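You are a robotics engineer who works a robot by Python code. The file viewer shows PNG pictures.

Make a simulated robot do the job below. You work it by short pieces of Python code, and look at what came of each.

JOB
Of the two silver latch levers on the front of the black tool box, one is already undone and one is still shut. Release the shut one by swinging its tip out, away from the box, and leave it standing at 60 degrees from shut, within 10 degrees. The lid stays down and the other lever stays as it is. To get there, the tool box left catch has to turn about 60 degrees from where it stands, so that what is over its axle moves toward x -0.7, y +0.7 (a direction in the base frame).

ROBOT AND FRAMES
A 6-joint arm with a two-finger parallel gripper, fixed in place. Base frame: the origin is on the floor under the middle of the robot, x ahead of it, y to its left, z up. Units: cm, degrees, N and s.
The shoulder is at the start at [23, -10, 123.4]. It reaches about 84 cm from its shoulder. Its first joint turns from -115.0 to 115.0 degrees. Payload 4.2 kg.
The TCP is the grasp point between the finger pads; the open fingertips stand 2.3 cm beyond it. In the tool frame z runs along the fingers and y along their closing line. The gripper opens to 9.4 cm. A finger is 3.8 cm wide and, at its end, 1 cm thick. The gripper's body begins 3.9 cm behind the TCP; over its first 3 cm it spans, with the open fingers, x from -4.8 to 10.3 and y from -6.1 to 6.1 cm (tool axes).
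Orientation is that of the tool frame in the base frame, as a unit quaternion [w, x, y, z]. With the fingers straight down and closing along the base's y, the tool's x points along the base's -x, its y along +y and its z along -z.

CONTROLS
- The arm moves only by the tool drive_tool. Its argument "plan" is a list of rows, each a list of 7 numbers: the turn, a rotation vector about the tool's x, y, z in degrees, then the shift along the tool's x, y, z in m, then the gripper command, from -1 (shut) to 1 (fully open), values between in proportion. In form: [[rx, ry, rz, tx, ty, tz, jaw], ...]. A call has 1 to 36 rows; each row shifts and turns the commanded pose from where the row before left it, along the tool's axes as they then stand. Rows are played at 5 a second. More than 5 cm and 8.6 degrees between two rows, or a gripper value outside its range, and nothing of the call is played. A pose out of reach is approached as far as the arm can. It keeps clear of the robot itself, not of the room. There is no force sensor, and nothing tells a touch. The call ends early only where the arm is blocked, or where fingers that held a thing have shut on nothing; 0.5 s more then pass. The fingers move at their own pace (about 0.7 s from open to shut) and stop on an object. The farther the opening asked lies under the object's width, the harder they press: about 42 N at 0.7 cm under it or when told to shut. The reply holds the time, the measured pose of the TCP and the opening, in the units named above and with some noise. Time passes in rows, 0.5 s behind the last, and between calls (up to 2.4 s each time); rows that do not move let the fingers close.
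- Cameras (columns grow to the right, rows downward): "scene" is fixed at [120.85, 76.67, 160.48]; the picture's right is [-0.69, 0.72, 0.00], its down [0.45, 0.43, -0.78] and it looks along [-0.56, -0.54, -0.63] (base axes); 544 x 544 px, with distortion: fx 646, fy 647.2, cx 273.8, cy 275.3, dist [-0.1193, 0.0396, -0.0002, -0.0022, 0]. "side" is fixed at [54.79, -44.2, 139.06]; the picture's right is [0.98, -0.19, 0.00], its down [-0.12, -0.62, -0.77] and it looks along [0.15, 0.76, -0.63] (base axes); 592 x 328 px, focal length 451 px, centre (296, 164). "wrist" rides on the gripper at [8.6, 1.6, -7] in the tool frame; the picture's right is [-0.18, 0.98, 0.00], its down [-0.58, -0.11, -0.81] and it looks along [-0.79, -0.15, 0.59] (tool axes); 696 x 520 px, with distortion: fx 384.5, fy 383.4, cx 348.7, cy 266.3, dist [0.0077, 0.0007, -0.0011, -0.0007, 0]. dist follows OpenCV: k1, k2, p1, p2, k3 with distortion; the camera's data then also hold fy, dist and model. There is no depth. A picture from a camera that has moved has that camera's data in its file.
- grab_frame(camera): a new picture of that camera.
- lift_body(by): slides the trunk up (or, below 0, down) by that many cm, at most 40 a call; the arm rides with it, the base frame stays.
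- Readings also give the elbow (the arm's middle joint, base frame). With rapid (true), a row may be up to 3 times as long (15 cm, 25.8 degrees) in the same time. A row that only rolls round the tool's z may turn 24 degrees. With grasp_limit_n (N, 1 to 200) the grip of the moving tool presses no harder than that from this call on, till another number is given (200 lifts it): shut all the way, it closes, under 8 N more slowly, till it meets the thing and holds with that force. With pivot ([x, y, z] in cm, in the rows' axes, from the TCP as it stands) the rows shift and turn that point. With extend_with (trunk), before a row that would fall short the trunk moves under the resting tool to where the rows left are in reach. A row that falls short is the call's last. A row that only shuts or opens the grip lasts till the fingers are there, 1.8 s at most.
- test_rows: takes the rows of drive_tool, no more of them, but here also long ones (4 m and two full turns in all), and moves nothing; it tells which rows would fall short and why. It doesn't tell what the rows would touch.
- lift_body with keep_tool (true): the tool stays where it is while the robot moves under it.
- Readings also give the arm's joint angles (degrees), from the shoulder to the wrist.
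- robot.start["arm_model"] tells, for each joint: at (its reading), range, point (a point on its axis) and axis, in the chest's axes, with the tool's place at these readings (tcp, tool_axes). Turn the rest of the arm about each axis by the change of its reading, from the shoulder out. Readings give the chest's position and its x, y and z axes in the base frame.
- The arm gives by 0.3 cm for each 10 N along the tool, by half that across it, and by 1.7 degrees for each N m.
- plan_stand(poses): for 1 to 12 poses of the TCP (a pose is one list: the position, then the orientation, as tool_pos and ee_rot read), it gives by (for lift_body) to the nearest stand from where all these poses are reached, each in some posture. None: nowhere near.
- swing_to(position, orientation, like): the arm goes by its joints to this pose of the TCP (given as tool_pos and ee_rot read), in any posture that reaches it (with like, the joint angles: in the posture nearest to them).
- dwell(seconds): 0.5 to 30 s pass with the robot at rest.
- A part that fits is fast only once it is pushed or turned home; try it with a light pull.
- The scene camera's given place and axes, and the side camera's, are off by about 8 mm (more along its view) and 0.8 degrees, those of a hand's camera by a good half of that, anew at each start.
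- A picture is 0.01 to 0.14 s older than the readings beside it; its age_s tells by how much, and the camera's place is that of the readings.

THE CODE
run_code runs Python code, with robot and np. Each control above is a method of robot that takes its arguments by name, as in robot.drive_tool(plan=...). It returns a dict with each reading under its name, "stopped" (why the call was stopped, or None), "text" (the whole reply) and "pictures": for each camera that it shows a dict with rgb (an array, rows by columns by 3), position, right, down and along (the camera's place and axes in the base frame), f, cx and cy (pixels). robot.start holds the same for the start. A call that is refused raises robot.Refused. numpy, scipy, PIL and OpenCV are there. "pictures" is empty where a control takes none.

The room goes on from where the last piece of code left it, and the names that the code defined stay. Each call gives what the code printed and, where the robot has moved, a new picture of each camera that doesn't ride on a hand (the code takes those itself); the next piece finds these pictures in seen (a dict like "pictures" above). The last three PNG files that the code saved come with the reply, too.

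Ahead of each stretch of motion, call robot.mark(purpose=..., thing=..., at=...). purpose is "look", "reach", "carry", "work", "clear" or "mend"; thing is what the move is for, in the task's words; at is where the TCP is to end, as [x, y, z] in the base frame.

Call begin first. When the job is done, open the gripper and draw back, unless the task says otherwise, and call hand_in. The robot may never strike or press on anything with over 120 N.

Request:
begin()

```text
The code runs in /workdir/runs/start0.
clock: 0.0
tool_pos: [30.49, 29.85, 95.93]
ee_rot: [0.0, 0.0, 1.0, -0.001]
finger_gap: 9.39
joint angles: [-79.3, 50.5, 0.0, 115.0, 0.0, 14.5, 79.3]
elbow: [28.34, 18.91, 142.82]
trunk travel left (down, up): [-82.9, 16.1]
chest position: [23.01, -0.09, 123.31]
chest axes: [[1.0, 0.0004, 0.0], [-0.0004, 1.0, 0.0], [0.0, 0.0, 1.0]]
at 0 s; pictures: scene, side
```

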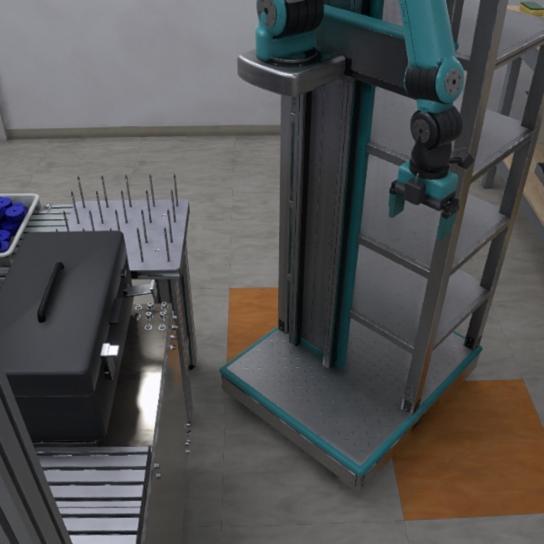

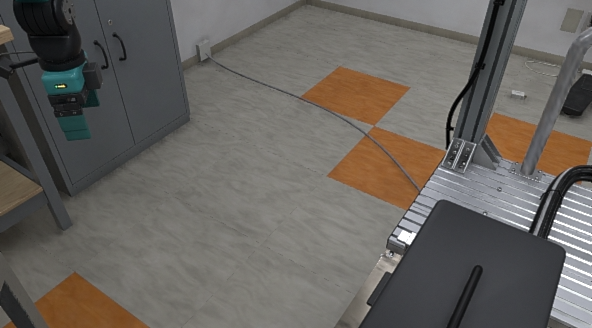

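```python
from PIL import Image
import cv2
s=robot.start
for k,v in s.items():
    if k!='pictures': print(k,v)
for c,p in s['pictures'].items():
    print(c,{k:v for k,v in p.items() if k!='rgb'})
def crop(rgb,box,sc,name):
    im=Image.fromarray(rgb).crop(box); im=im.resize((im.width*sc,im.height*sc),Image.BICUBIC); im.save(name)
crop(s['pictures']['scene']['rgb'],(0,200,220,480),4,'a.png')
crop(s['pictures']['side']['rgb'],(330,170,592,328),4,'b.png')
w=robot.grab_frame(camera='wrist')
print(w['text'])
Image.fromarray(w['pictures']['wrist']['rgb']).save('c.png')
```

```text
stopped None
text clock: 0.0
tool_pos: [30.49, 29.85, 95.93]
ee_rot: [0.0, 0.0, 1.0, -0.001]
finger_gap: 9.39
joint angles: [-79.3, 50.5, 0.0, 115.0, 0.0, 14.5, 79.3]
elbow: [28.34, 18.91, 142.82]
trunk travel left (down, up): [-82.9, 16.1]
chest position: [23.01, -0.09, 123.31]
chest axes: [[1.0, 0.0004, 0.0], [-0.0004, 1.0, 0.0], [0.0, 0.0, 1.0]]
clock 0.0
tool_pos [30.49, 29.85, 95.93]
ee_rot [0.0, 0.0, 1.0, -0.001]
finger_gap 9.39
joint angles [-79.3, 50.5, 0.0, 115.0, 0.0, 14.5, 79.3]
elbow [28.34, 18.91, 142.82]
trunk travel left (down, up) [-82.9, 16.1]
chest position [23.01, -0.09, 123.31]
chest axes [[1.0, 0.0004, 0.0], [-0.0004, 1.0, 0.0], [0.0, 0.0, 1.0]]
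arm_model {'at': [-79.34, 50.54, 0.0, 115.01, 0.0, 14.46, 79.32], 'range': [[-112.0, 112.0], [-18.0, 155.0], [0.0, 0.0], [2.0, 147.0], [-84.0, 84.0], [-115.0, 115.0], [-172.0, 172.0]], 'point': [[0.0, -10.0, -9.99], [0.0, -10.0, 0.01], [1.49, -2.04, 6.68], [5.42, 18.82, 19.42], [7.15, 28.03, -2.34], [7.51, 29.9, -9.71], [7.51, 29.9, -16.71]], 'axis': [[0.0, 0.0, -1.0], [-0.9827, 0.185, 0.0], [0.0, 0.0, 0.0], [-0.9827, 0.185, 0.0], [-0.1791, -0.9517, -0.2495], [-0.9827, 0.185, 0.0], [-0.0001, -0.0002, -1.0]], 'slides': [False, False, False, False, False, False, False], 'tcp': [7.5, 29.9, -27.41], 'tool_axes': [[-1.0, -0.0004, 0.0001], [-0.0004, 1.0, -0.0002], [-0.0001, -0.0002, -1.0]]}
scene {'position': array([120.85,  76.67, 160.48]), 'right': array([-0.6896,  0.7242,  0.    ]), 'down': array([ 0.4546,  0.4329, -0.7784]), 'along': array([-0.5638, -0.5368, -0.6277]), 'f': 646.0, 'cx': 273.8, 'cy': 275.3, 'fy': 647.2, 'dist': array([-0.1193,  0.0396, -0.0002, -0.0022,  0.    ]), 'model': 'radial', 'age_s': 0.109}
wrist {'position': array([ 21.93,  31.48, 103.07]), 'right': array([1.833e-01, 9.831e-01, 4.000e-04]), 'down': array([ 0.5813, -0.1087,  0.8064]), 'along': array([ 0.7928, -0.1475, -0.5914]), 'f': 384.5, 'cx': 348.7, 'cy': 266.3, 'fy': 383.4, 'dist': array([ 0.0077,  0.0007, -0.0011, -0.0007,  0.    ]), 'model': 'radial', 'age_s': 0.086}
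side {'position': array([ 54.79, -44.2 , 139.06]), 'right': array([ 0.982 , -0.1891,  0.    ]), 'down': array([-0.1198, -0.6223, -0.7736]), 'along': array([ 0.1463,  0.7596, -0.6337]), 'f': 450.6, 'cx': 296.0, 'cy': 164.0, 'age_s': 0.107}
taken
at 0 s; pictures: a.png, b.png, c.png
```

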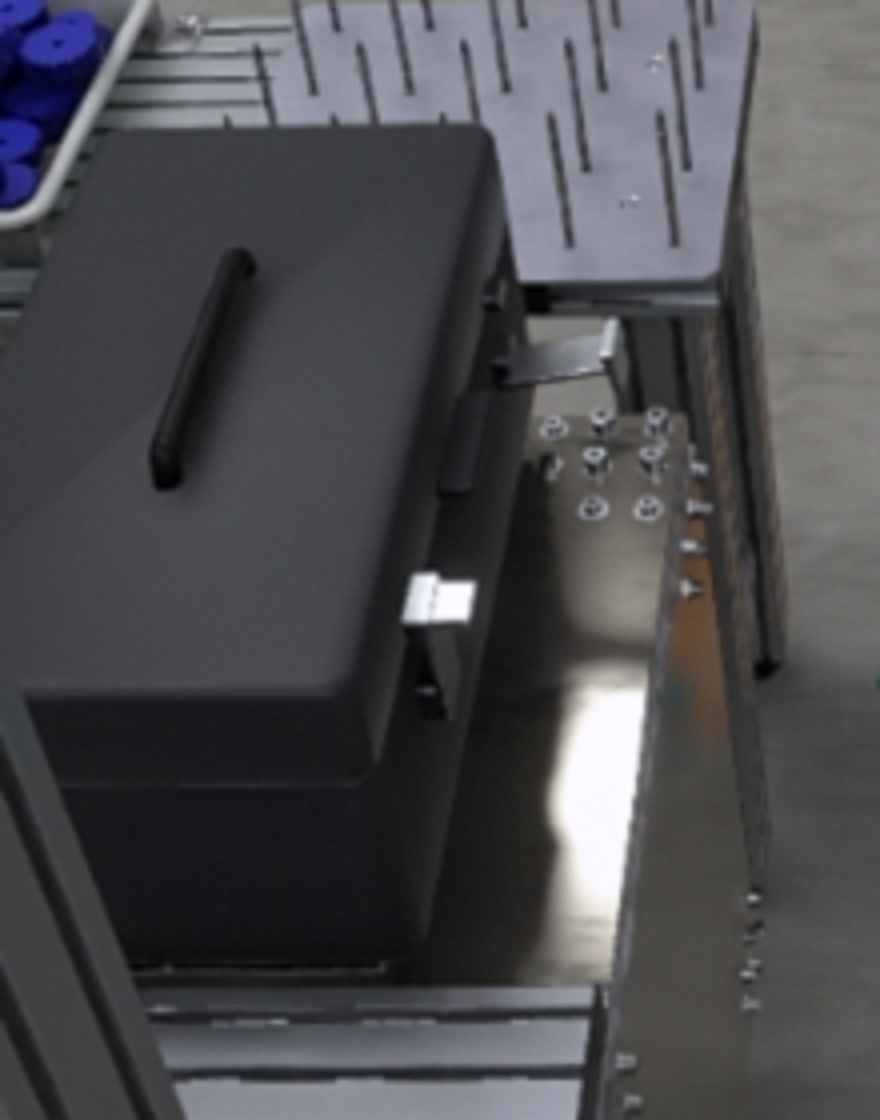

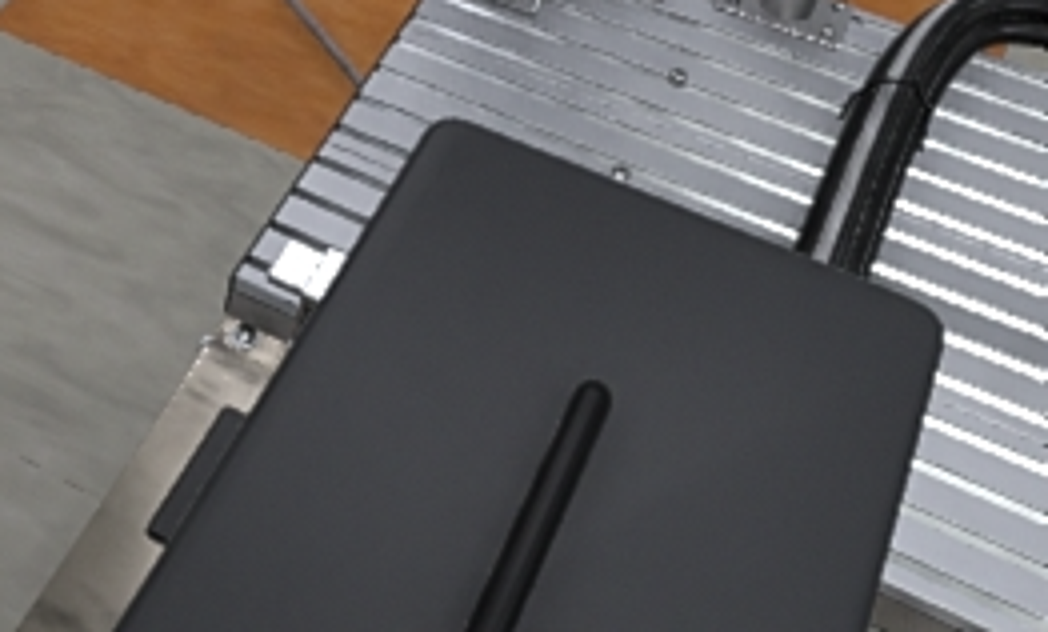

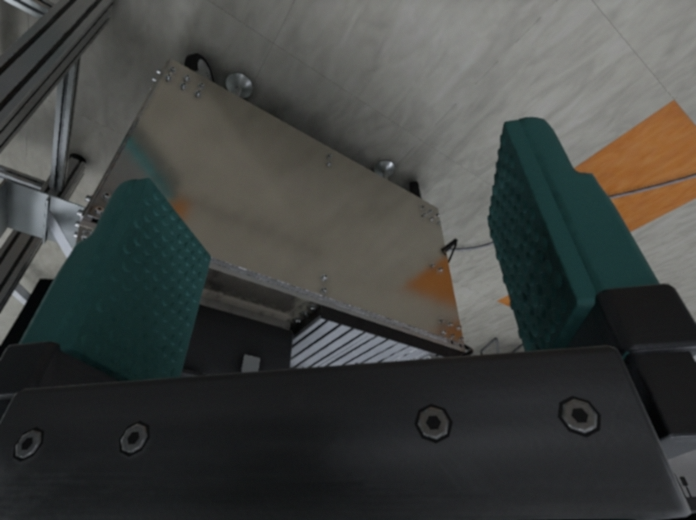

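```python
from scipy.spatial.transform import Rotation as Ro
def K(p): return np.array([[p['f'],0,p['cx']],[0,p.get('fy',p['f']),p['cy']],[0,0,1.]])
def Rc(p): return np.array([p['right'],p['down'],p['along']]).T
def ray(p,uv):
    d=p.get('dist',None)
    n=cv2.undistortPoints(np.array([[uv]],float),K(p),None if d is None else np.array(d,float))[0,0]
    v=Rc(p)@np.array([n[0],n[1],1]); return np.array(p['position'],float),v/np.linalg.norm(v)
def proj(p,X):
    X=np.atleast_2d(X).astype(float); c=(X-p['position'])@Rc(p)
    d=p.get('dist',None)
    return cv2.projectPoints(c,np.zeros(3),np.zeros(3),K(p),np.zeros(5) if d is None else np.array(d,float))[0][:,0]
def tri(*obs):
    A=np.zeros((3,3));b=np.zeros(3);rs=[]
    for p,uv in obs:
        o,v=ray(p,uv);M=np.eye(3)-np.outer(v,v);A+=M;b+=M@o;rs.append((o,M))
    X=np.linalg.solve(A,b);return X,[round(float(np.linalg.norm(M@(X-o))),2) for o,M in rs]
def onz(p,uv,z):
    o,v=ray(p,uv);return o+v*(z-o[2])/v[2]
def avg(cam,n=8):
    ps=[robot.grab_frame(camera=cam)['pictures'][cam] for i in range(n)]
    p=dict(ps[-1]);p['rgb']=np.mean([q['rgb'].astype(float) for q in ps],0).round().astype(np.uint8);return p
S0=avg('scene');D0=avg('side');W0=avg('wrist',4)
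from PIL import ImageDraw
def crop(rgb,box,sc,name,g=1.0,pts=None,step=10):
    a=(255*(rgb/255.)**g).astype(np.uint8)
    im=Image.fromarray(a).crop(box); im=im.resize((im.width*sc,im.height*sc),Image.BICUBIC)
    d=ImageDraw.Draw(im)
    for u in range((box[0]//step+1)*step,box[2],step):
        x=(u-box[0]+.5)*sc; d.line([x,0,x,6],fill='yellow'); d.text((x-8,8),str(u),fill='yellow')
    for v in range((box[1]//step+1)*step,box[3],step):
        y=(v-box[1]+.5)*sc; d.line([0,y,6,y],fill='yellow'); d.text((8,y-5),str(v),fill='yellow')
    if pts is not None:
        for u,v in pts:
            x=(u-box[0]+.5)*sc;y=(v-box[1]+.5)*sc; d.ellipse([x-2,y-2,x+2,y+2],fill='red')
    im.save(name)
crop(S0['rgb'],(80,260,170,400),8,'a.png',.7)
crop(D0['rgb'],(360,190,460,320),8,'b.png',.8)
crop(W0['rgb'],(180,280,330,390),6,'c.png',.6)
print(robot.grab_frame(camera='side').get('clock'))
```

```text
None
at 0 s; pictures: a.png, b.png, c.png
```

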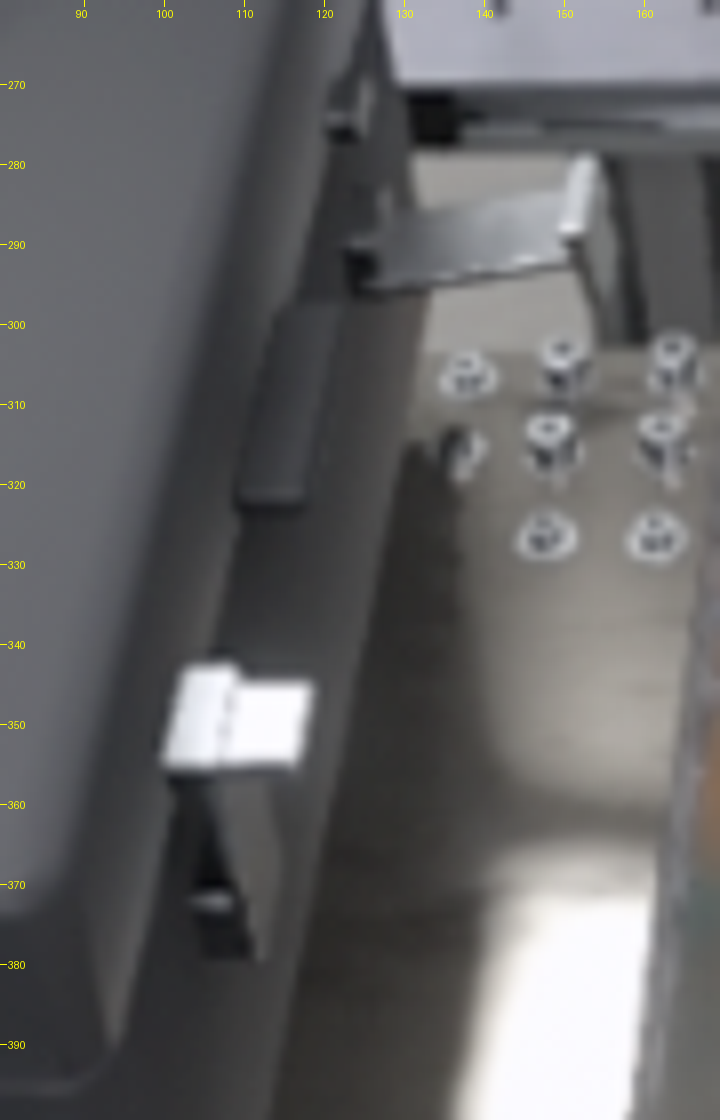

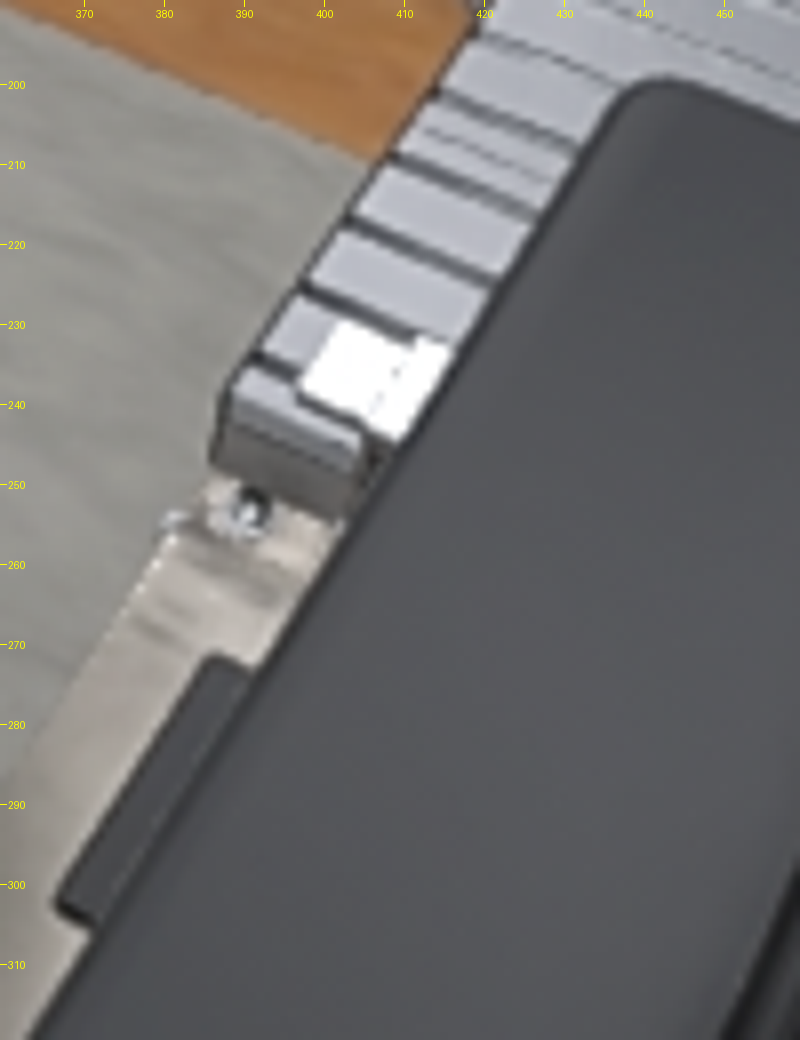

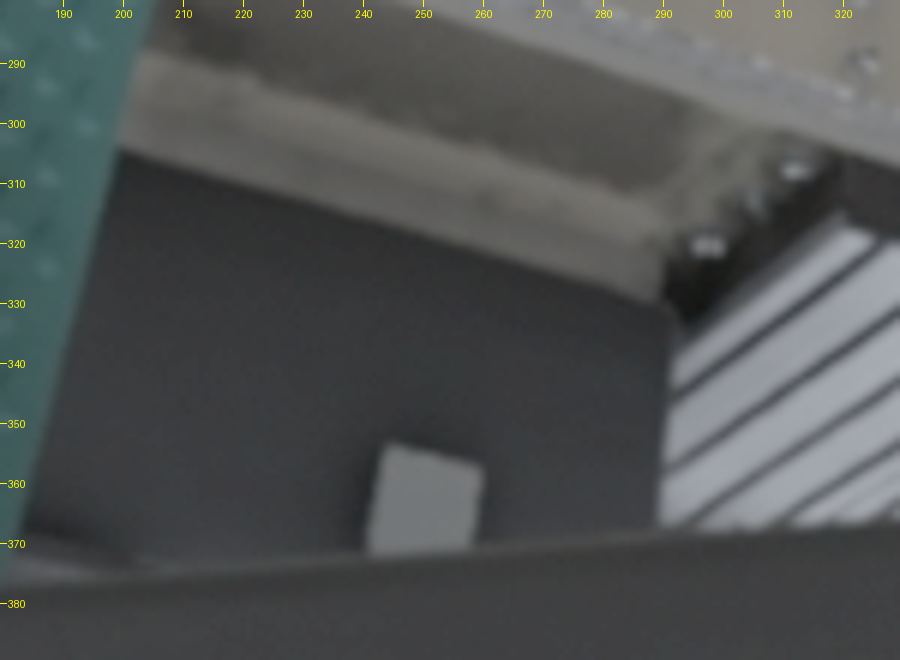

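```python
np.set_printoptions(precision=2,suppress=True)
print('tab outer near',tri((S0,(116.5,355)),(D0,(402,229.3))))
print('tab outer far',tri((S0,(118.6,344.7)),(D0,(396.8,237.7))))
print('hook near',tri((S0,(107,355.5)),(D0,(412,231.3))))
print('hook far',tri((S0,(109.3,342.5)),(D0,(405,242.8))))
print('lip near',tri((S0,(117.5,320.5)),(D0,(386,271))))
print('lip far',tri((S0,(122.5,297.5)),(D0,(366.5,301.5))))
print('lid corner',tri((S0,(86,372)),(D0,(440,200))))
print('lever bottom near',tri((S0,(112,379.5)),(W0,(260,357))))
print('lever bottom far',tri((S0,(114.7,367)),(W0,(244,353))))
print('box bottom',tri((S0,(104,440)),(W0,(292,332))))
crop(S0['rgb'],(90,330,130,390),16,'a.png',.55,step=5)
crop(S0['rgb'],(110,260,170,312),16,'b.png',.7,step=5)
```

```text
tab outer near (array([83.28,  4.32, 80.9 ]), [0.47, 0.47])
tab outer far (array([81.62,  2.61, 81.  ]), [0.43, 0.43])
hook near (array([84.65,  3.41, 81.11]), [0.41, 0.41])
hook far (array([82.51,  1.15, 81.16]), [0.45, 0.45])
lip near (array([77.73, -3.22, 80.4 ]), [0.46, 0.46])
lip far (array([73.08, -7.95, 80.25]), [0.55, 0.55])
lid corner (array([90.64,  6.88, 84.22]), [0.35, 0.35])
lever bottom near (array([84.99,  2.99, 74.7 ]), [0.13, 0.13])
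lever bottom far (array([82.83,  0.78, 74.65]), [0.12, 0.12])
box bottom (array([91.14,  6.68, 66.77]), [0.09, 0.09])
at 0 s; pictures: a.png, b.png
```

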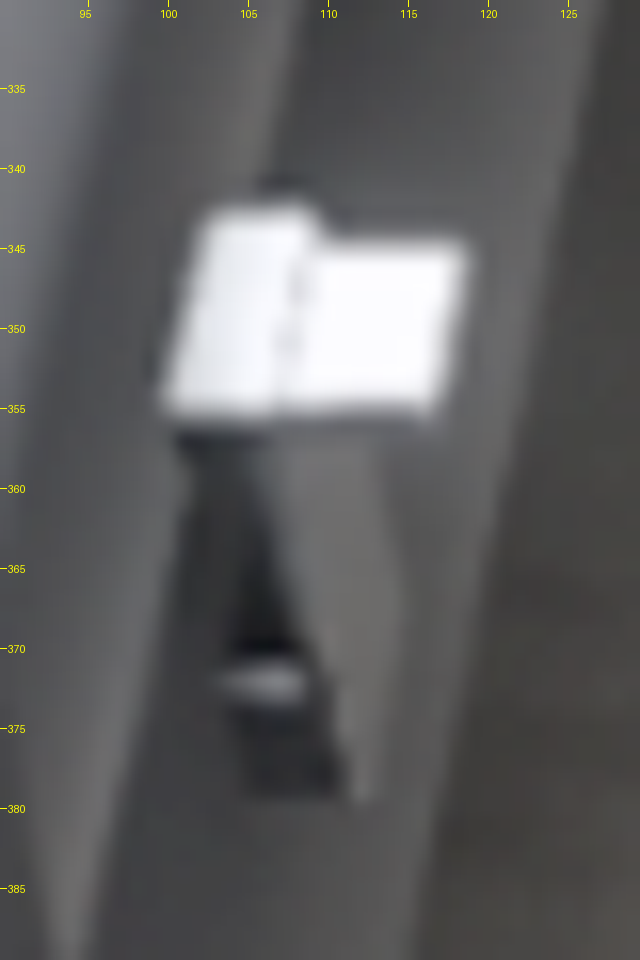

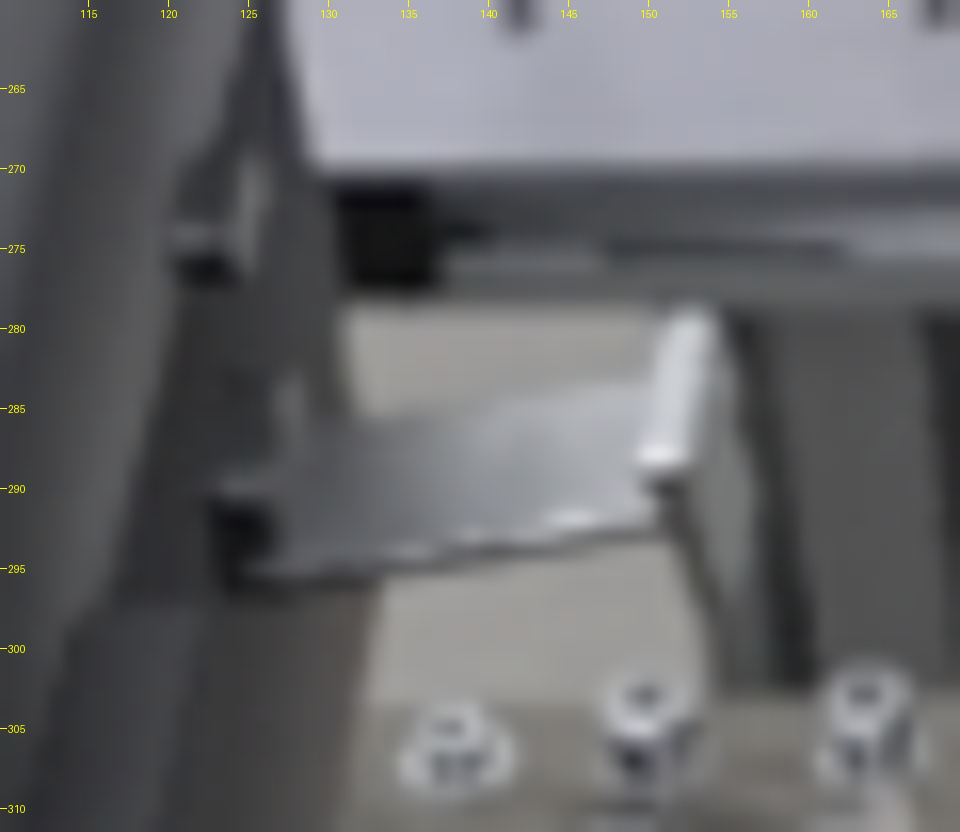

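```python
def Rq(q): return Ro.from_quat([q[1],q[2],q[3],q[0]]).as_matrix()
def qR(R):
    q=Ro.from_matrix(R).as_quat(); return [q[3],q[0],q[1],q[2]]
P0=np.array(s['tool_pos']);R0=Rq(s['ee_rot'])
def onplane(p,uv,X,nn):
    o,v=ray(p,uv);return o+v*((X-o)@nn)/(v@nn)
for uv,y in [((150,179),-4.7),((210,257),-4.7),((183,372),-4.7),((504,124),4.7),((489,218),4.7),((578,305),4.7),((524,348),4.7)]:
    print(uv,R0.T@(onplane(W0,uv,P0+R0[:,1]*y,R0[:,1])-P0))
# box direction from lid edges
for p,a_,b_ in [(D0,(436,202),(362.5,319)),(D0,(450,201),(555,241)),(S0,(10,373),(80,373)),(S0,(30,232),(118,231))]:
    A=onz(p,a_,84);B=onz(p,b_,84);print(A,B,np.degrees(np.arctan2(*(B-A)[[1,0]])))
print('slot plate corner',tri((S0,(150,447)),(D0,(388,238)),(W0,(320,316))))
print('steel edge',onz(S0,(160,400),63),onz(S0,(171,304),63))
am=s['arm_model']
def fk(q,cz=123.31):
    R=np.eye(3);t=np.zeros(3)
    for i in range(7):
        ax=np.array(am['axis'][i])
        if not ax.any(): continue
        Ri=Ro.from_rotvec(ax/np.linalg.norm(ax)*np.radians(q[i]-am['at'][i])).as_matrix();pt=np.array(am['point'][i])
        t=t+R@(pt-Ri@pt);R=R@Ri
    return R@np.array(am['tcp'])+t+np.array([23.01,-0.09,cz]),R@np.array(am['tool_axes']).T
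from scipy.optimize import least_squares
def ik(P,R,q0,cz=123.31):
    idx=[0,1,3,4,5,6]
    def f(x):
        q=np.zeros(7);q[idx]=x;p,r=fk(q,cz);return np.r_[p-P,30*Ro.from_matrix(r@R.T).as_rotvec()]
    r=least_squares(f,np.array(q0,float)[idx]);q=np.zeros(7);q[idx]=r.x;return q,round(r.cost,3)
yaw=np.radians(45.5)
a=np.array([np.cos(yaw),np.sin(yaw),0]);n=np.array([-a[1],a[0],0]);Z=np.array([0,0,1.])
AX=np.array([83.9,1.9,75.0])
def Rt(t,sg=1):
    t=np.radians(t);z=-Z*np.cos(t)-n*np.sin(t);x=sg*(n*np.cos(t)-Z*np.sin(t));return np.array([x,np.cross(z,x),z]).T
for sg in (1,-1):
  for t0 in (15,30):
    q=s['joint angles']
    for th in (0,20,40,60):
        r=Ro.from_rotvec(np.cross(Z,n)*np.radians(th)).as_matrix()
        P=AX+r@(n*1.8+Z*7)
        q,c=ik(P,Rt(t0+th,sg),q);print(sg,t0,th,P,q,c)
```

```text
(150, 179) [ 2.85 -4.7   0.67]
(210, 257) [-0.49 -4.7   0.62]
(183, 372) [-0.65 -4.7  -3.24]
(504, 124) [1.65 4.7  2.29]
(489, 218) [-2.17  4.7   2.3 ]
(578, 305) [ 1.64  4.7  -3.48]
(524, 348) [-2.53  4.7  -2.5 ]
[89.55  6.88 84.  ] [ 70.09 -12.53  84.  ] -135.09382984337006
[92.07  6.65 84.  ] [104.41  -5.05  84.  ] -43.463291758576034
[99.71 -2.26 84.  ] [91.64  5.96 84.  ] 134.48549645859137
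[ 76.87 -35.56  84.  ] [ 63.85 -22.22  84.  ] 134.27531087147287
slot plate corner (array([85.99, 14.07, 66.82]), [0.4, 0.45, 0.28])
steel edge [76.63  3.93 63.  ] [ 57.03 -16.5   63.  ]
1 15 0 [82.62  3.16 82.  ] [-18.38  91.29   0.    45.26  16.41  35.36  52.4 ] 0.0
1 15 20 [80.99  4.76 80.96] [-28.01  94.2    0.    49.41  35.69  20.32  54.96] 0.0
1 15 40 [79.71  6.02 79.21] [-36.56 115.     0.    17.56  59.07  19.61  45.25] 0.01
1 15 60 [78.93  6.78 76.94] [-40.85 122.25   0.    15.45  70.3    5.88  48.52] 10.818
1 30 0 [82.62  3.16 82.  ] [-23.96  92.43   0.    48.24  30.61  24.01  51.97] 0.0
1 30 20 [80.99  4.76 80.96] [-33.03 102.65   0.    38.75  51.01  15.77  52.46] 0.0
1 30 40 [79.71  6.02 79.21] [-39.19 119.18   0.    16.1   68.19   9.08  46.27] 3.588
1 30 60 [78.93  6.78 76.94] [-41.92 126.16   0.    13.26  78.06  -3.55  48.85] 31.655
-1 15 0 [82.62  3.16 82.  ] [ -18.4    91.29    0.     45.27   16.41   35.35 -127.58] 0.0
-1 15 20 [80.99  4.76 80.96] [ -28.03   94.22    0.     49.39   35.7    20.33 -125.03] 0.0
-1 15 40 [79.71  6.02 79.21] [ -36.57  115.01    0.     17.56   59.07   19.61 -134.73] 0.011
-1 15 60 [78.93  6.78 76.94] [ -40.86  122.26    0.     15.45   70.29    5.88 -131.47] 10.866
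-1 30 0 [82.62  3.16 82.  ] [ -23.98   92.44    0.     48.23   30.62   24.01 -128.02] 0.0
-1 30 20 [80.99  4.76 80.96] [ -33.04  102.69    0.     38.68   51.02   15.8  -127.56] 0.0
-1 30 40 [79.71  6.02 79.21] [ -39.19  119.19    0.     16.1    68.18    9.08 -133.72] 3.614
-1 30 60 [78.93  6.78 76.94] [ -41.93  126.17    0.     13.26   78.05   -3.54 -131.15] 31.746
at 0 s; pictures: none, as the robot has not moved
```

```python
yaw=np.radians(45.0)
a=np.array([np.cos(yaw),np.sin(yaw),0]);n=np.array([-a[1],a[0],0])
for dz in (-8,-12,-16,-20,-25,-35):
  for t0 in (10,20):
    q=s['joint angles']
    for th in (0,20,40,60,68):
        r=Ro.from_rotvec(np.cross(Z,n)*np.radians(th)).as_matrix()
        P=AX+r@(n*1.8+Z*7)
        q,c=ik(P,Rt(t0+th,1),q,123.31+dz);print(dz,t0,th,q,c)
poses=[]
for th in (0,30,60):
    r=Ro.from_rotvec(np.cross(Z,n)*np.radians(th)).as_matrix()
    poses.append(list(AX+r@(n*1.8+Z*7))+qR(Rt(15+th)))
print(robot.plan_stand(poses=poses)['text'])
crop(S0['rgb'],(370,130,490,250),8,'a.png',.7)
crop(D0['rgb'],(0,30,130,150),8,'b.png',.7)
crop(W0['rgb'],(0,100,696,400),2,'c.png',.6,step=50)
```

```text
-8 10 0 [-16.49  78.65   0.    56.22  11.45  39.75  53.74] 0.0
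-8 10 20 [-26.22  79.3    0.    64.28  30.85  22.61  55.63] 0.0
-8 10 40 [-34.93  88.94   0.    58.27  50.91  13.63  58.39] 0.0
-8 10 60 [-40.88 114.45   0.    17.29  73.09  12.07  42.87] 0.052
-8 10 68 [-41.88 117.78   0.    15.94  76.8    6.15  44.29] 2.406
-8 20 0 [-20.31  78.06   0.    60.25  21.31  31.22  52.51] 0.0
-8 20 20 [-29.8   82.16   0.    63.21  40.51  17.26  56.26] 0.0
-8 20 40 [-37.63  95.54   0.    49.93  61.07  11.07  56.36] 0.0
-8 20 60 [-41.85 117.63   0.    15.65  78.24   4.78  43.64] 2.353
-8 20 68 [-42.44 120.82   0.    14.17  81.66  -0.91  44.87] 8.922
-12 10 0 [-16.52  73.12   0.    60.28  11.71  41.2   53.38] 0.0
-12 10 20 [-26.25  73.52   0.    68.8   31.14  23.72  54.94] 0.0
-12 10 40 [-34.93  82.25   0.    65.25  50.85  13.44  58.63] 0.0
-12 10 60 [-40.83 100.35   0.    42.69  71.46   8.69  53.73] 0.0
-12 10 68 [-42.06 114.55   0.    16.36  79.24   7.04  41.32] 0.15
-12 20 0 [-20.36  72.5    0.    64.3   21.67  32.64  51.89] 0.0
-12 20 20 [-29.82  76.12   0.    68.4   40.69  17.92  55.69] 0.0
-12 20 40 [-37.61  87.99   0.    59.27  60.76  10.18  57.94] 0.0
-12 20 60 [-42.01 114.41   0.    16.02  80.59   5.59  40.67] 0.142
-12 20 68 [-42.55 117.86   0.    14.39  83.87  -0.47  42.19] 2.992
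-16 10 0 [-16.58  68.12   0.    62.99  12.15  43.44  52.79] 0.0
-16 10 20 [-26.31  68.18   0.    72.05  31.66  25.52  53.79] 0.0
-16 10 40 [-34.94  76.17   0.    70.48  51.02  13.98  57.96] 0.0
-16 10 60 [-40.81  91.84   0.    54.59  70.99   7.58  56.96] 0.0
-16 10 68 [-42.08 101.56   0.    39.61  78.81   5.25  51.38] 0.0
-16 20 0 [-20.43  67.43   0.    67.06  22.26  34.79  50.91] 0.0
-16 20 20 [-29.86  70.56   0.    72.21  41.1   19.26  54.5 ] 0.0
-16 20 40 [-37.61  81.4    0.    65.99  60.74  10.12  58.06] 0.0
-16 20 60 [-42.03 101.38   0.    39.44  80.37   4.02  50.9 ] 0.0
-16 20 68 [-42.62 114.68   0.    14.61  85.91  -0.06  39.25] 0.326
-20 10 0 [-16.66  63.6    0.    64.53  12.8   46.36  51.96] 0.0
-20 10 20 [-26.4   63.26   0.    74.18  32.44  27.92  52.19] 0.0
-20 10 40 [-34.98  70.56   0.    74.32  51.39  15.11  56.55] 0.0
-20 10 60 [-40.8   84.81   0.    62.58  70.87   7.27  57.88] 0.0
-20 10 68 [-42.07  92.69   0.    52.54  78.47   4.45  55.37] 0.0
-20 20 0 [-20.54  62.82   0.    68.68  23.14  37.58  49.56] 0.0
-20 20 20 [-29.93  65.41   0.    74.84  41.74  21.18  52.77] 0.0
-20 20 40 [-37.62  75.4    0.    70.96  60.91  10.63  57.15] 0.0
-20 20 60 [-42.02  92.54   0.    52.32  80.11   3.33  54.88] 0.0
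-20 20 68 [-42.64 103.14   0.    34.82  86.94  -0.41  47.91] 0.0
-25 10 0 [-16.81  58.65   0.    64.88  14.04  50.86  50.47] 0.0
-25 10 20 [-26.56  57.71   0.    75.34  33.87  31.66  49.54] 0.0
-25 10 40 [-35.05  64.11   0.    77.45  52.18  17.21  53.87] 0.0
-25 10 60 [-40.81  77.04   0.    69.58  70.97   7.52  57.14] 0.0
-25 10 68 [-42.07  83.89   0.    62.59  78.38   4.19  56.6 ] 0.0
-25 20 0 [-20.73  57.72   0.    69.16  24.75  41.86  47.27] 0.0
-25 20 20 [-30.06  59.57   0.    76.57  42.95  24.29  49.84] 0.0
-25 20 40 [-37.66  68.53   0.    75.24  61.38  11.9   54.85] 0.0
-25 20 60 [-42.02  83.75   0.    62.32  80.04   3.12  56.09] 0.0
-25 20 68 [-42.64  91.77   0.    51.91  86.99  -0.71  53.62] 0.0
-35 10 0 [-17.48  51.47   0.    60.04  19.47  62.47  44.71] 0.0
-35 10 20 [-27.15  49.02   0.    72.5   39.21  41.16  41.37] 0.0
-35 10 40 [-35.3   53.24   0.    78.47  55.24  23.2   45.54] 0.0
-35 10 60 [-40.85  63.68   0.    76.78  71.86   9.52  51.26] 0.0
-35 10 68 [-42.07  69.32   0.    73.46  78.67   4.94  52.96] 0.0
-35 20 0 [-21.48  50.26   0.    64.55  31.19  52.72  39.43] 0.0
-35 20 20 [-30.5   50.17   0.    74.85  47.44  32.35  41.11] 0.0
-35 20 40 [-37.79  56.77   0.    78.22  63.4   16.07  46.88] 0.0
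-35 20 60 [-42.02  69.22   0.    73.06  80.27   3.78  52.34] 0.0
-35 20 68 [-42.64  75.53   0.    67.92  86.99  -0.7   53.39] 0.0
by: -30.0
at 0 s; pictures: scene, side, a.png, b.png, c.png
```

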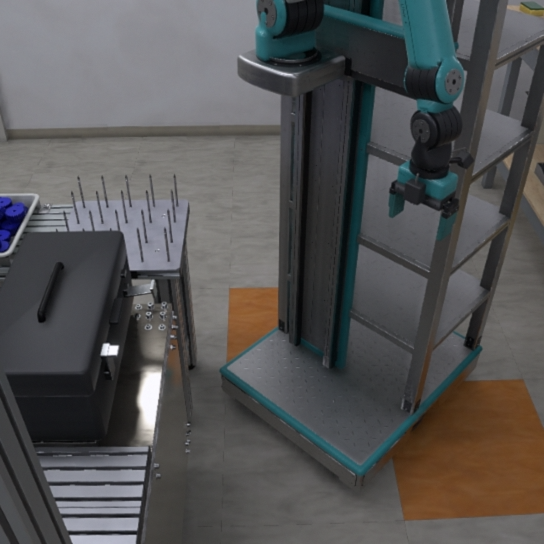

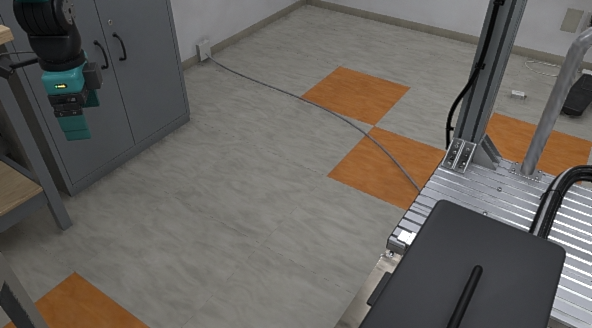

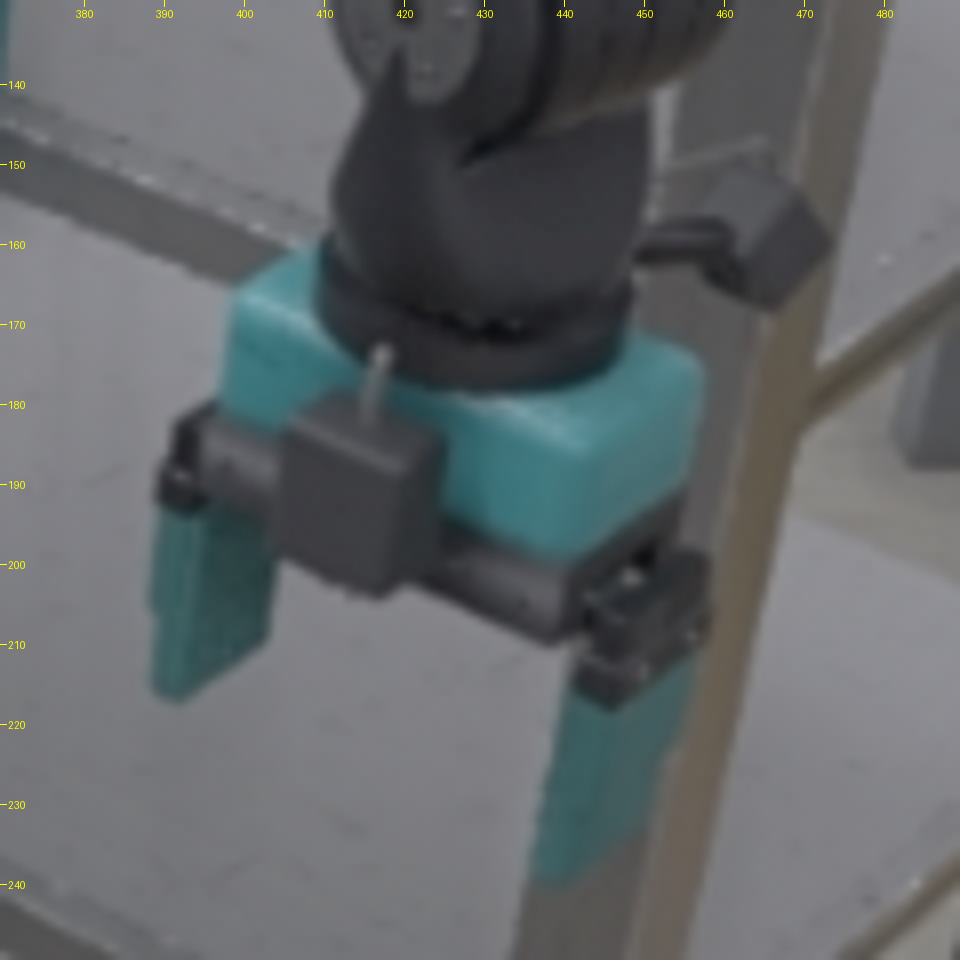

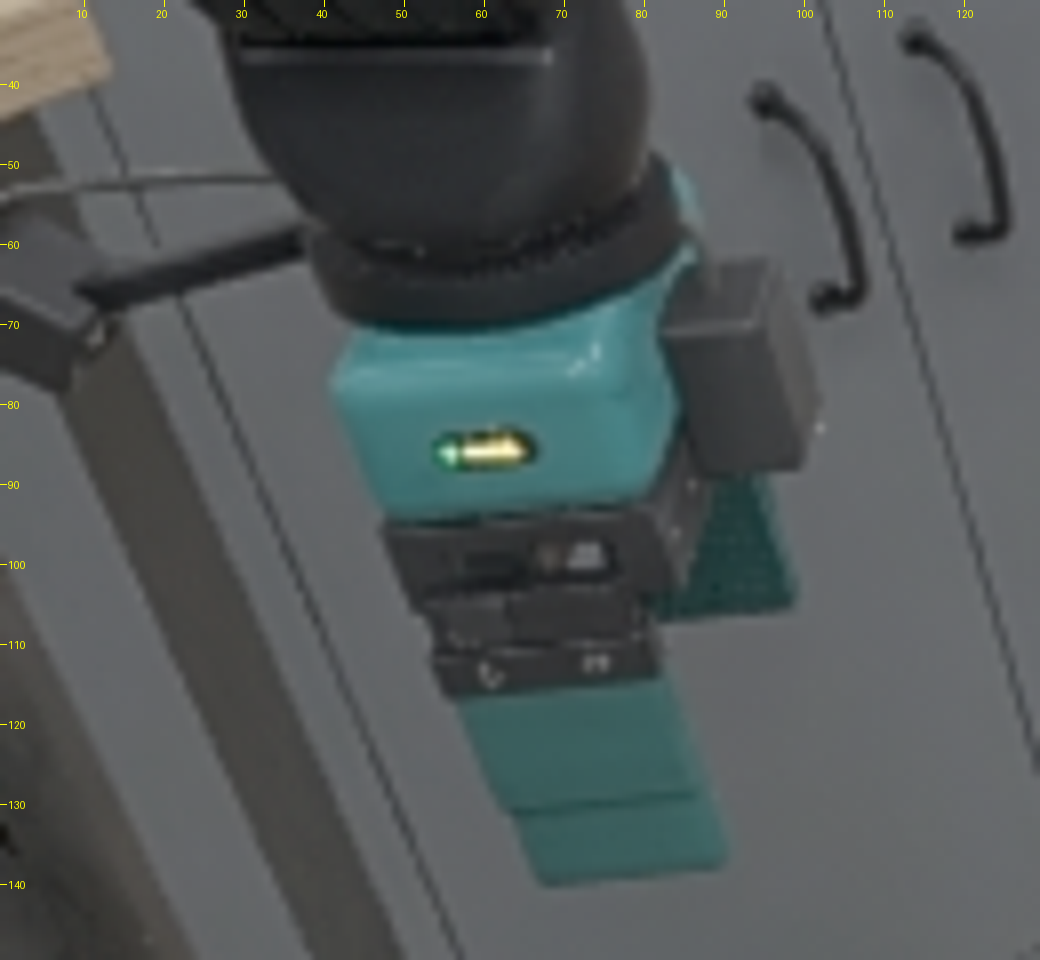

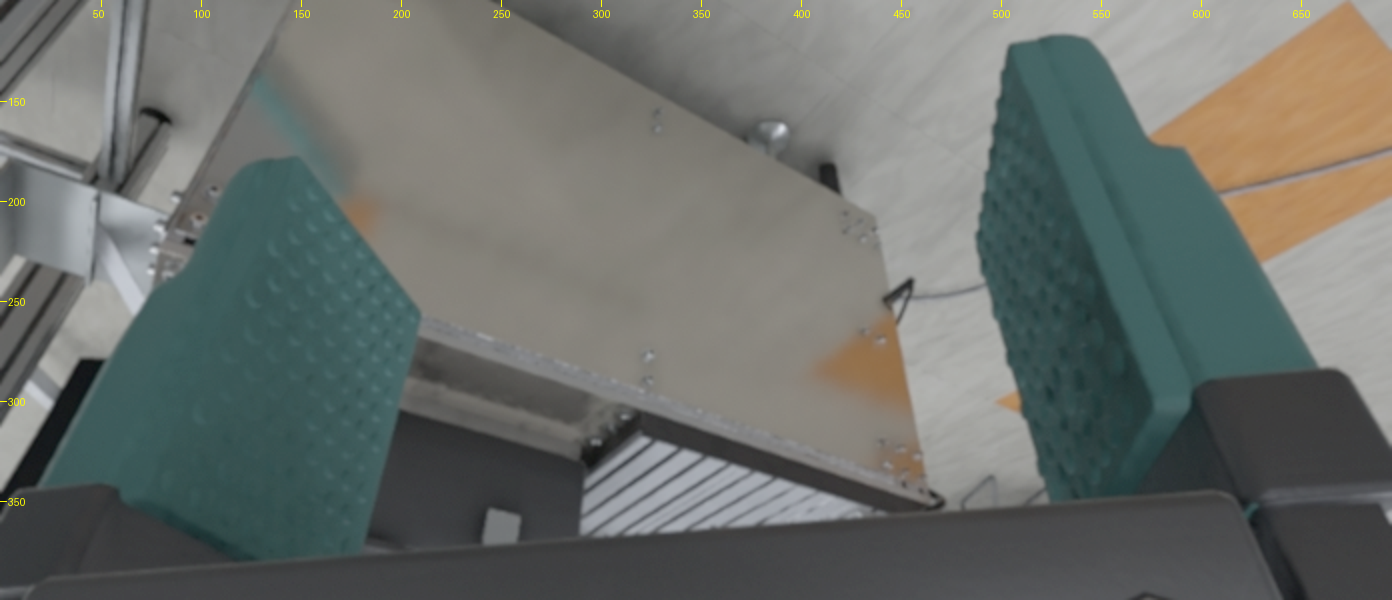

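```python
def rows_from(P,R,poses,jaws):
    rows=[]
    for (p,r),j in zip(poses,jaws):
        rows.append([float(x) for x in np.r_[np.degrees(Ro.from_matrix(R.T@r).as_rotvec()),R.T@(p-P)/100,j]]);P,R=p,r
    return rows
def ease(N,k=3):
    w=np.array([min(1,(i+.7)/k,(N-i-.3)/k) for i in range(N)]);return np.cumsum(w)/w.sum()
def line(P,R,P1,R1,N):
    rv=Ro.from_matrix(R.T@R1).as_rotvec()
    return [(P+(P1-P)*u,R@Ro.from_rotvec(rv*u).as_matrix()) for u in ease(N)]
jaw=lambda g:g/9.4*2-1
def pose(r): return np.array(r['tool_pos']),Rq(r['ee_rot'])
RG=Rt(10)
TAB=np.array([83.05,2.85,81.0])
G=TAB+RG[:,0]*1.2-RG[:,2]*0.8
PRE=G-RG[:,2]*7.5
print(G,PRE)
robot.mark(purpose='reach',thing='shut latch lever (tool box left catch)',at=[float(x) for x in PRE])
r=robot.lift_body(by=-25,keep_tool=True);print(r['text'])
P,R=pose(r)
N=18
rows=rows_from(P,R,line(P,R,PRE,RG,N),[jaw(6.0)]*N)
t=robot.test_rows(plan=rows);print(t['text'])
```

```text
[82.12  3.78 81.58] [81.2   4.7  88.97]
clock: 4.0
tool_pos: [30.46, 29.82, 96.07]
ee_rot: [0.0, 0.0, 1.0, -0.001]
finger_gap: 9.39
joint angles: [-79.3, 18.2, 0.0, 111.5, 0.0, 50.3, 79.3]
elbow: [25.57, 4.12, 130.99]
trunk travel left (down, up): [-57.9, 41.1]
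chest position: [22.89, -0.01, 98.68]
chest axes: [[1.0, 0.0, 0.0], [0.0, 1.0, 0.0], [0.0, 0.0, 1.0]]
every row is in reach
at 4 s; pictures: scene, side
```

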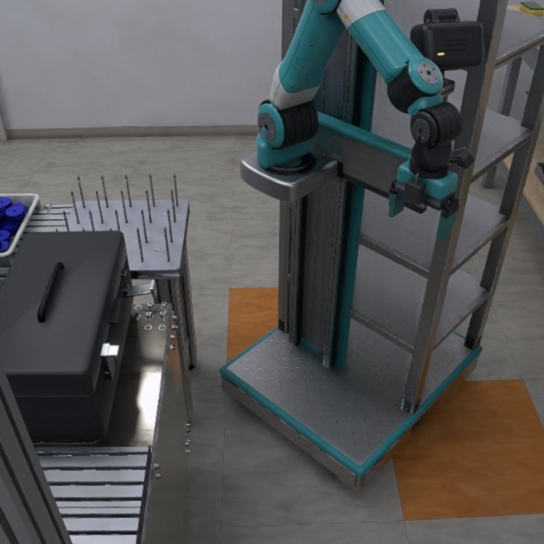

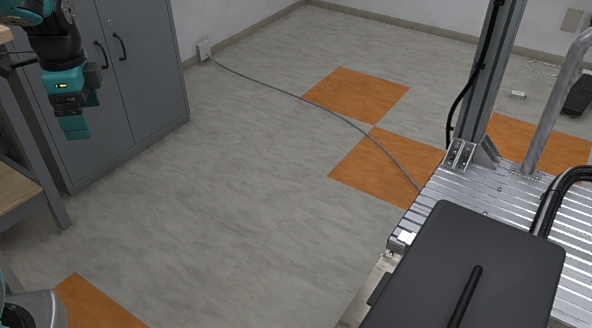

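```python
r=robot.drive_tool(plan=rows);print(r['text'])
P1,R1=pose(r)
W1=avg('wrist',6);S1=avg('scene');D1=avg('side')
crop(W1['rgb'],(0,0,696,420),2,'a.png',.7,step=50)
crop(S1['rgb'],(70,260,180,400),8,'b.png',.7)
crop(D1['rgb'],(350,140,470,270),8,'c.png',.8)
```

```text
clock: 8.2
tool_pos: [81.28, 4.81, 88.87]
ee_rot: [0.079, 0.38, 0.921, -0.034]
finger_gap: 5.98
joint angles: [-18.9, 51.8, 0.0, 66.3, 16.4, 56.5, 49.7]
elbow: [51.27, -0.5, 117.55]
joints allow a turn about the tool's z of: [120.0, -220.0]
trunk travel left (down, up): [-57.9, 41.1]
chest position: [22.89, -0.01, 98.69]
chest axes: [[1.0, 0.0, 0.0], [0.0, 1.0, 0.0], [0.0, 0.0, 1.0]]
at 8 s; pictures: scene, side, a.png, b.png, c.png
```

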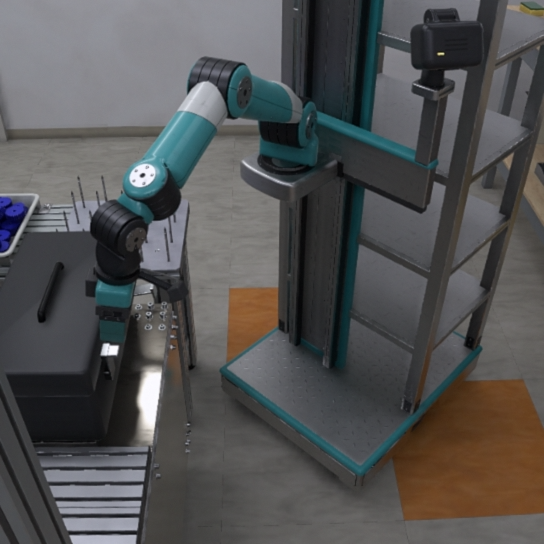

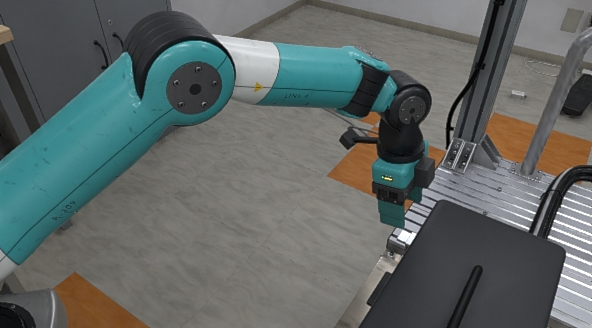

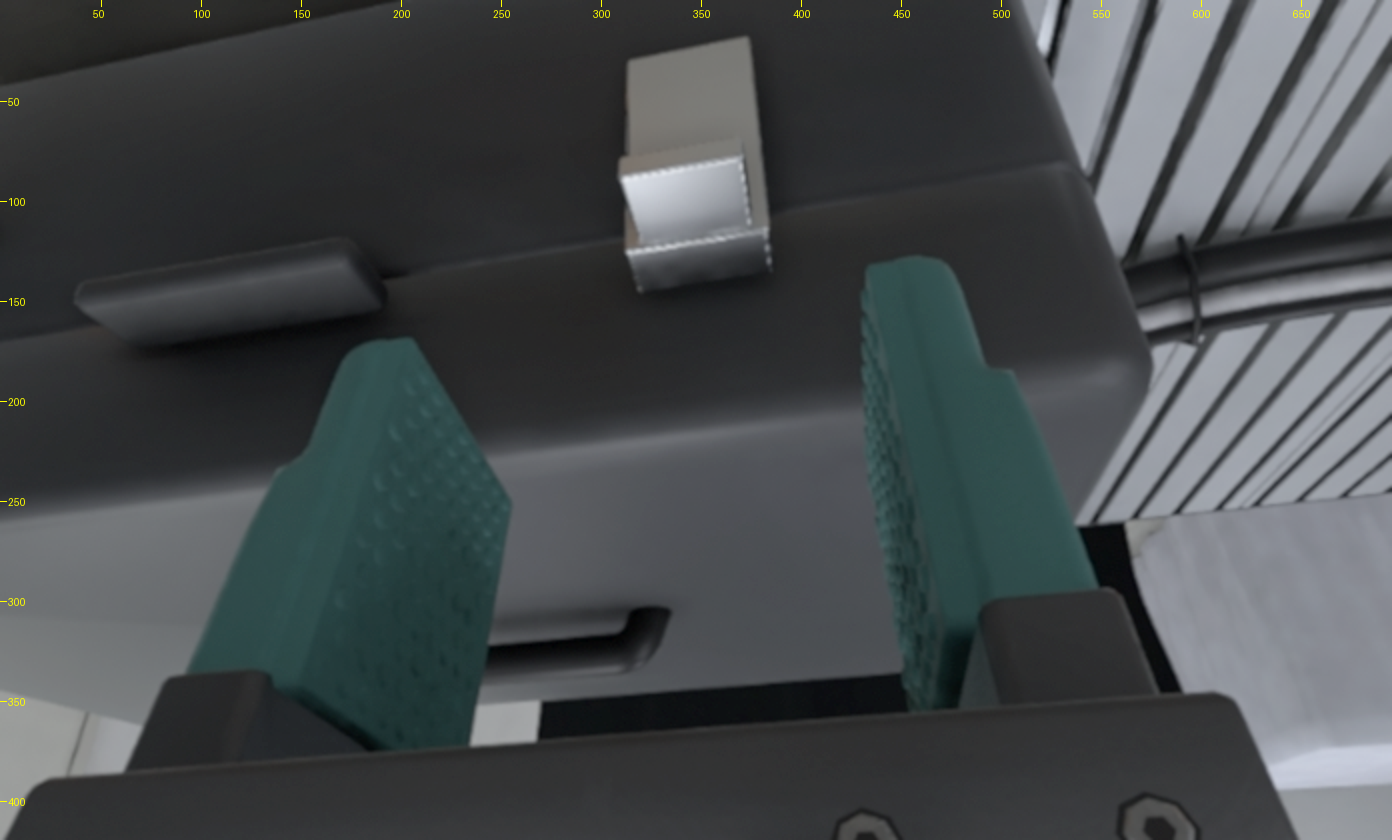

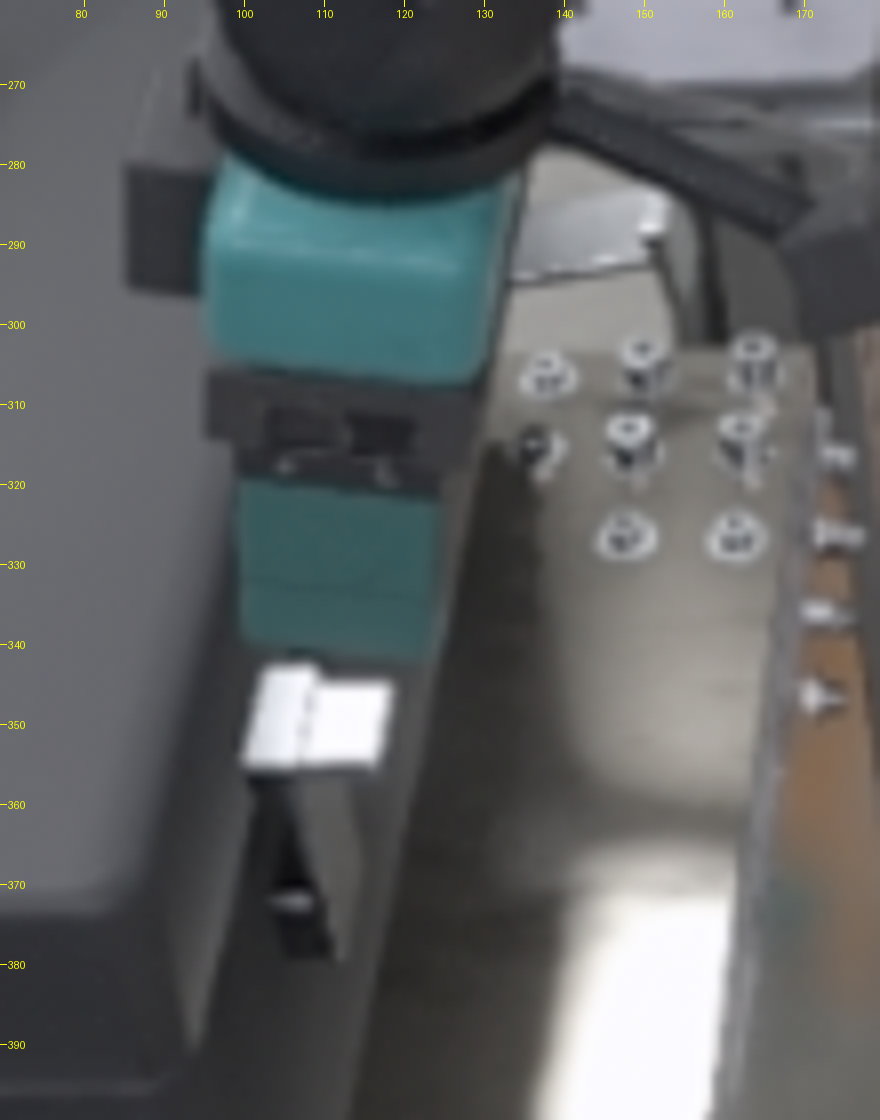

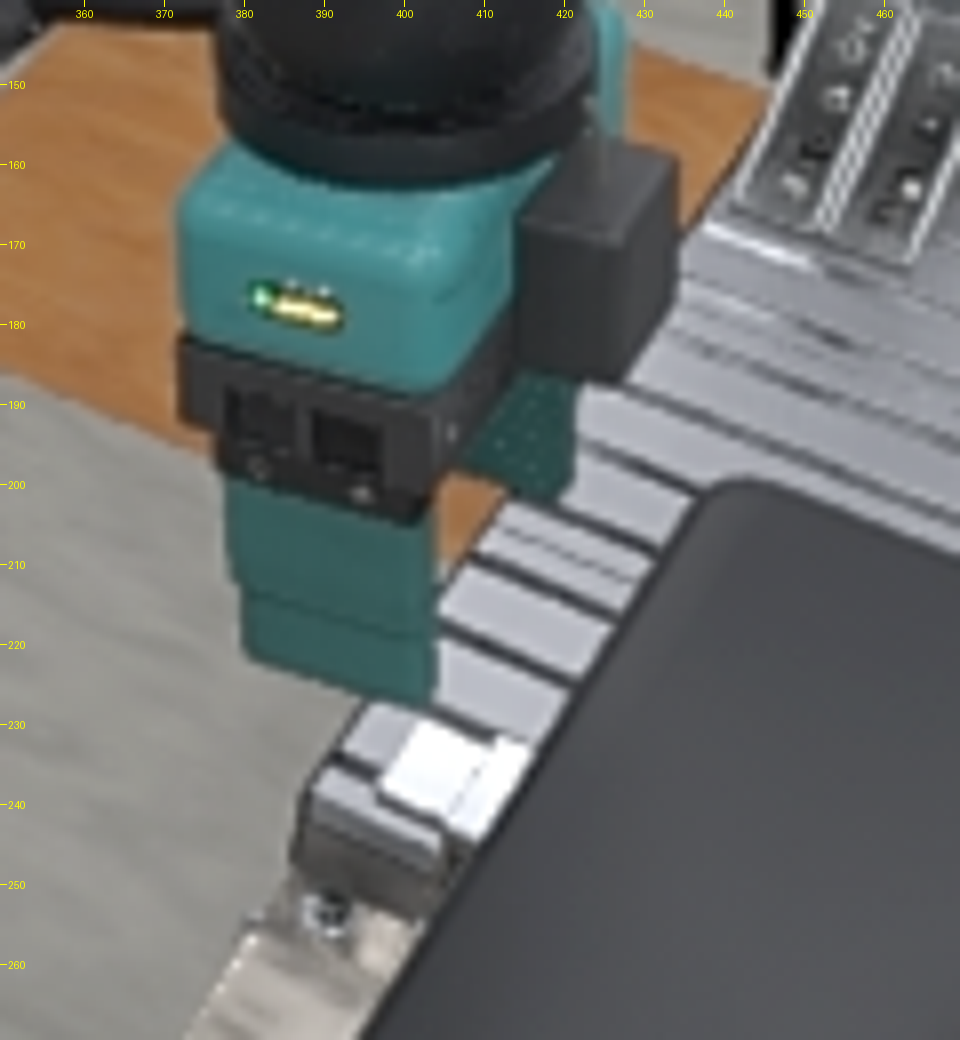

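```python
crop(W1['rgb'],(290,5,410,160),7,'a.png',.7)
crop(W1['rgb'],(160,110,500,290),4,'b.png',.6,step=20)
```

```text
at 8 s; pictures: a.png, b.png
```

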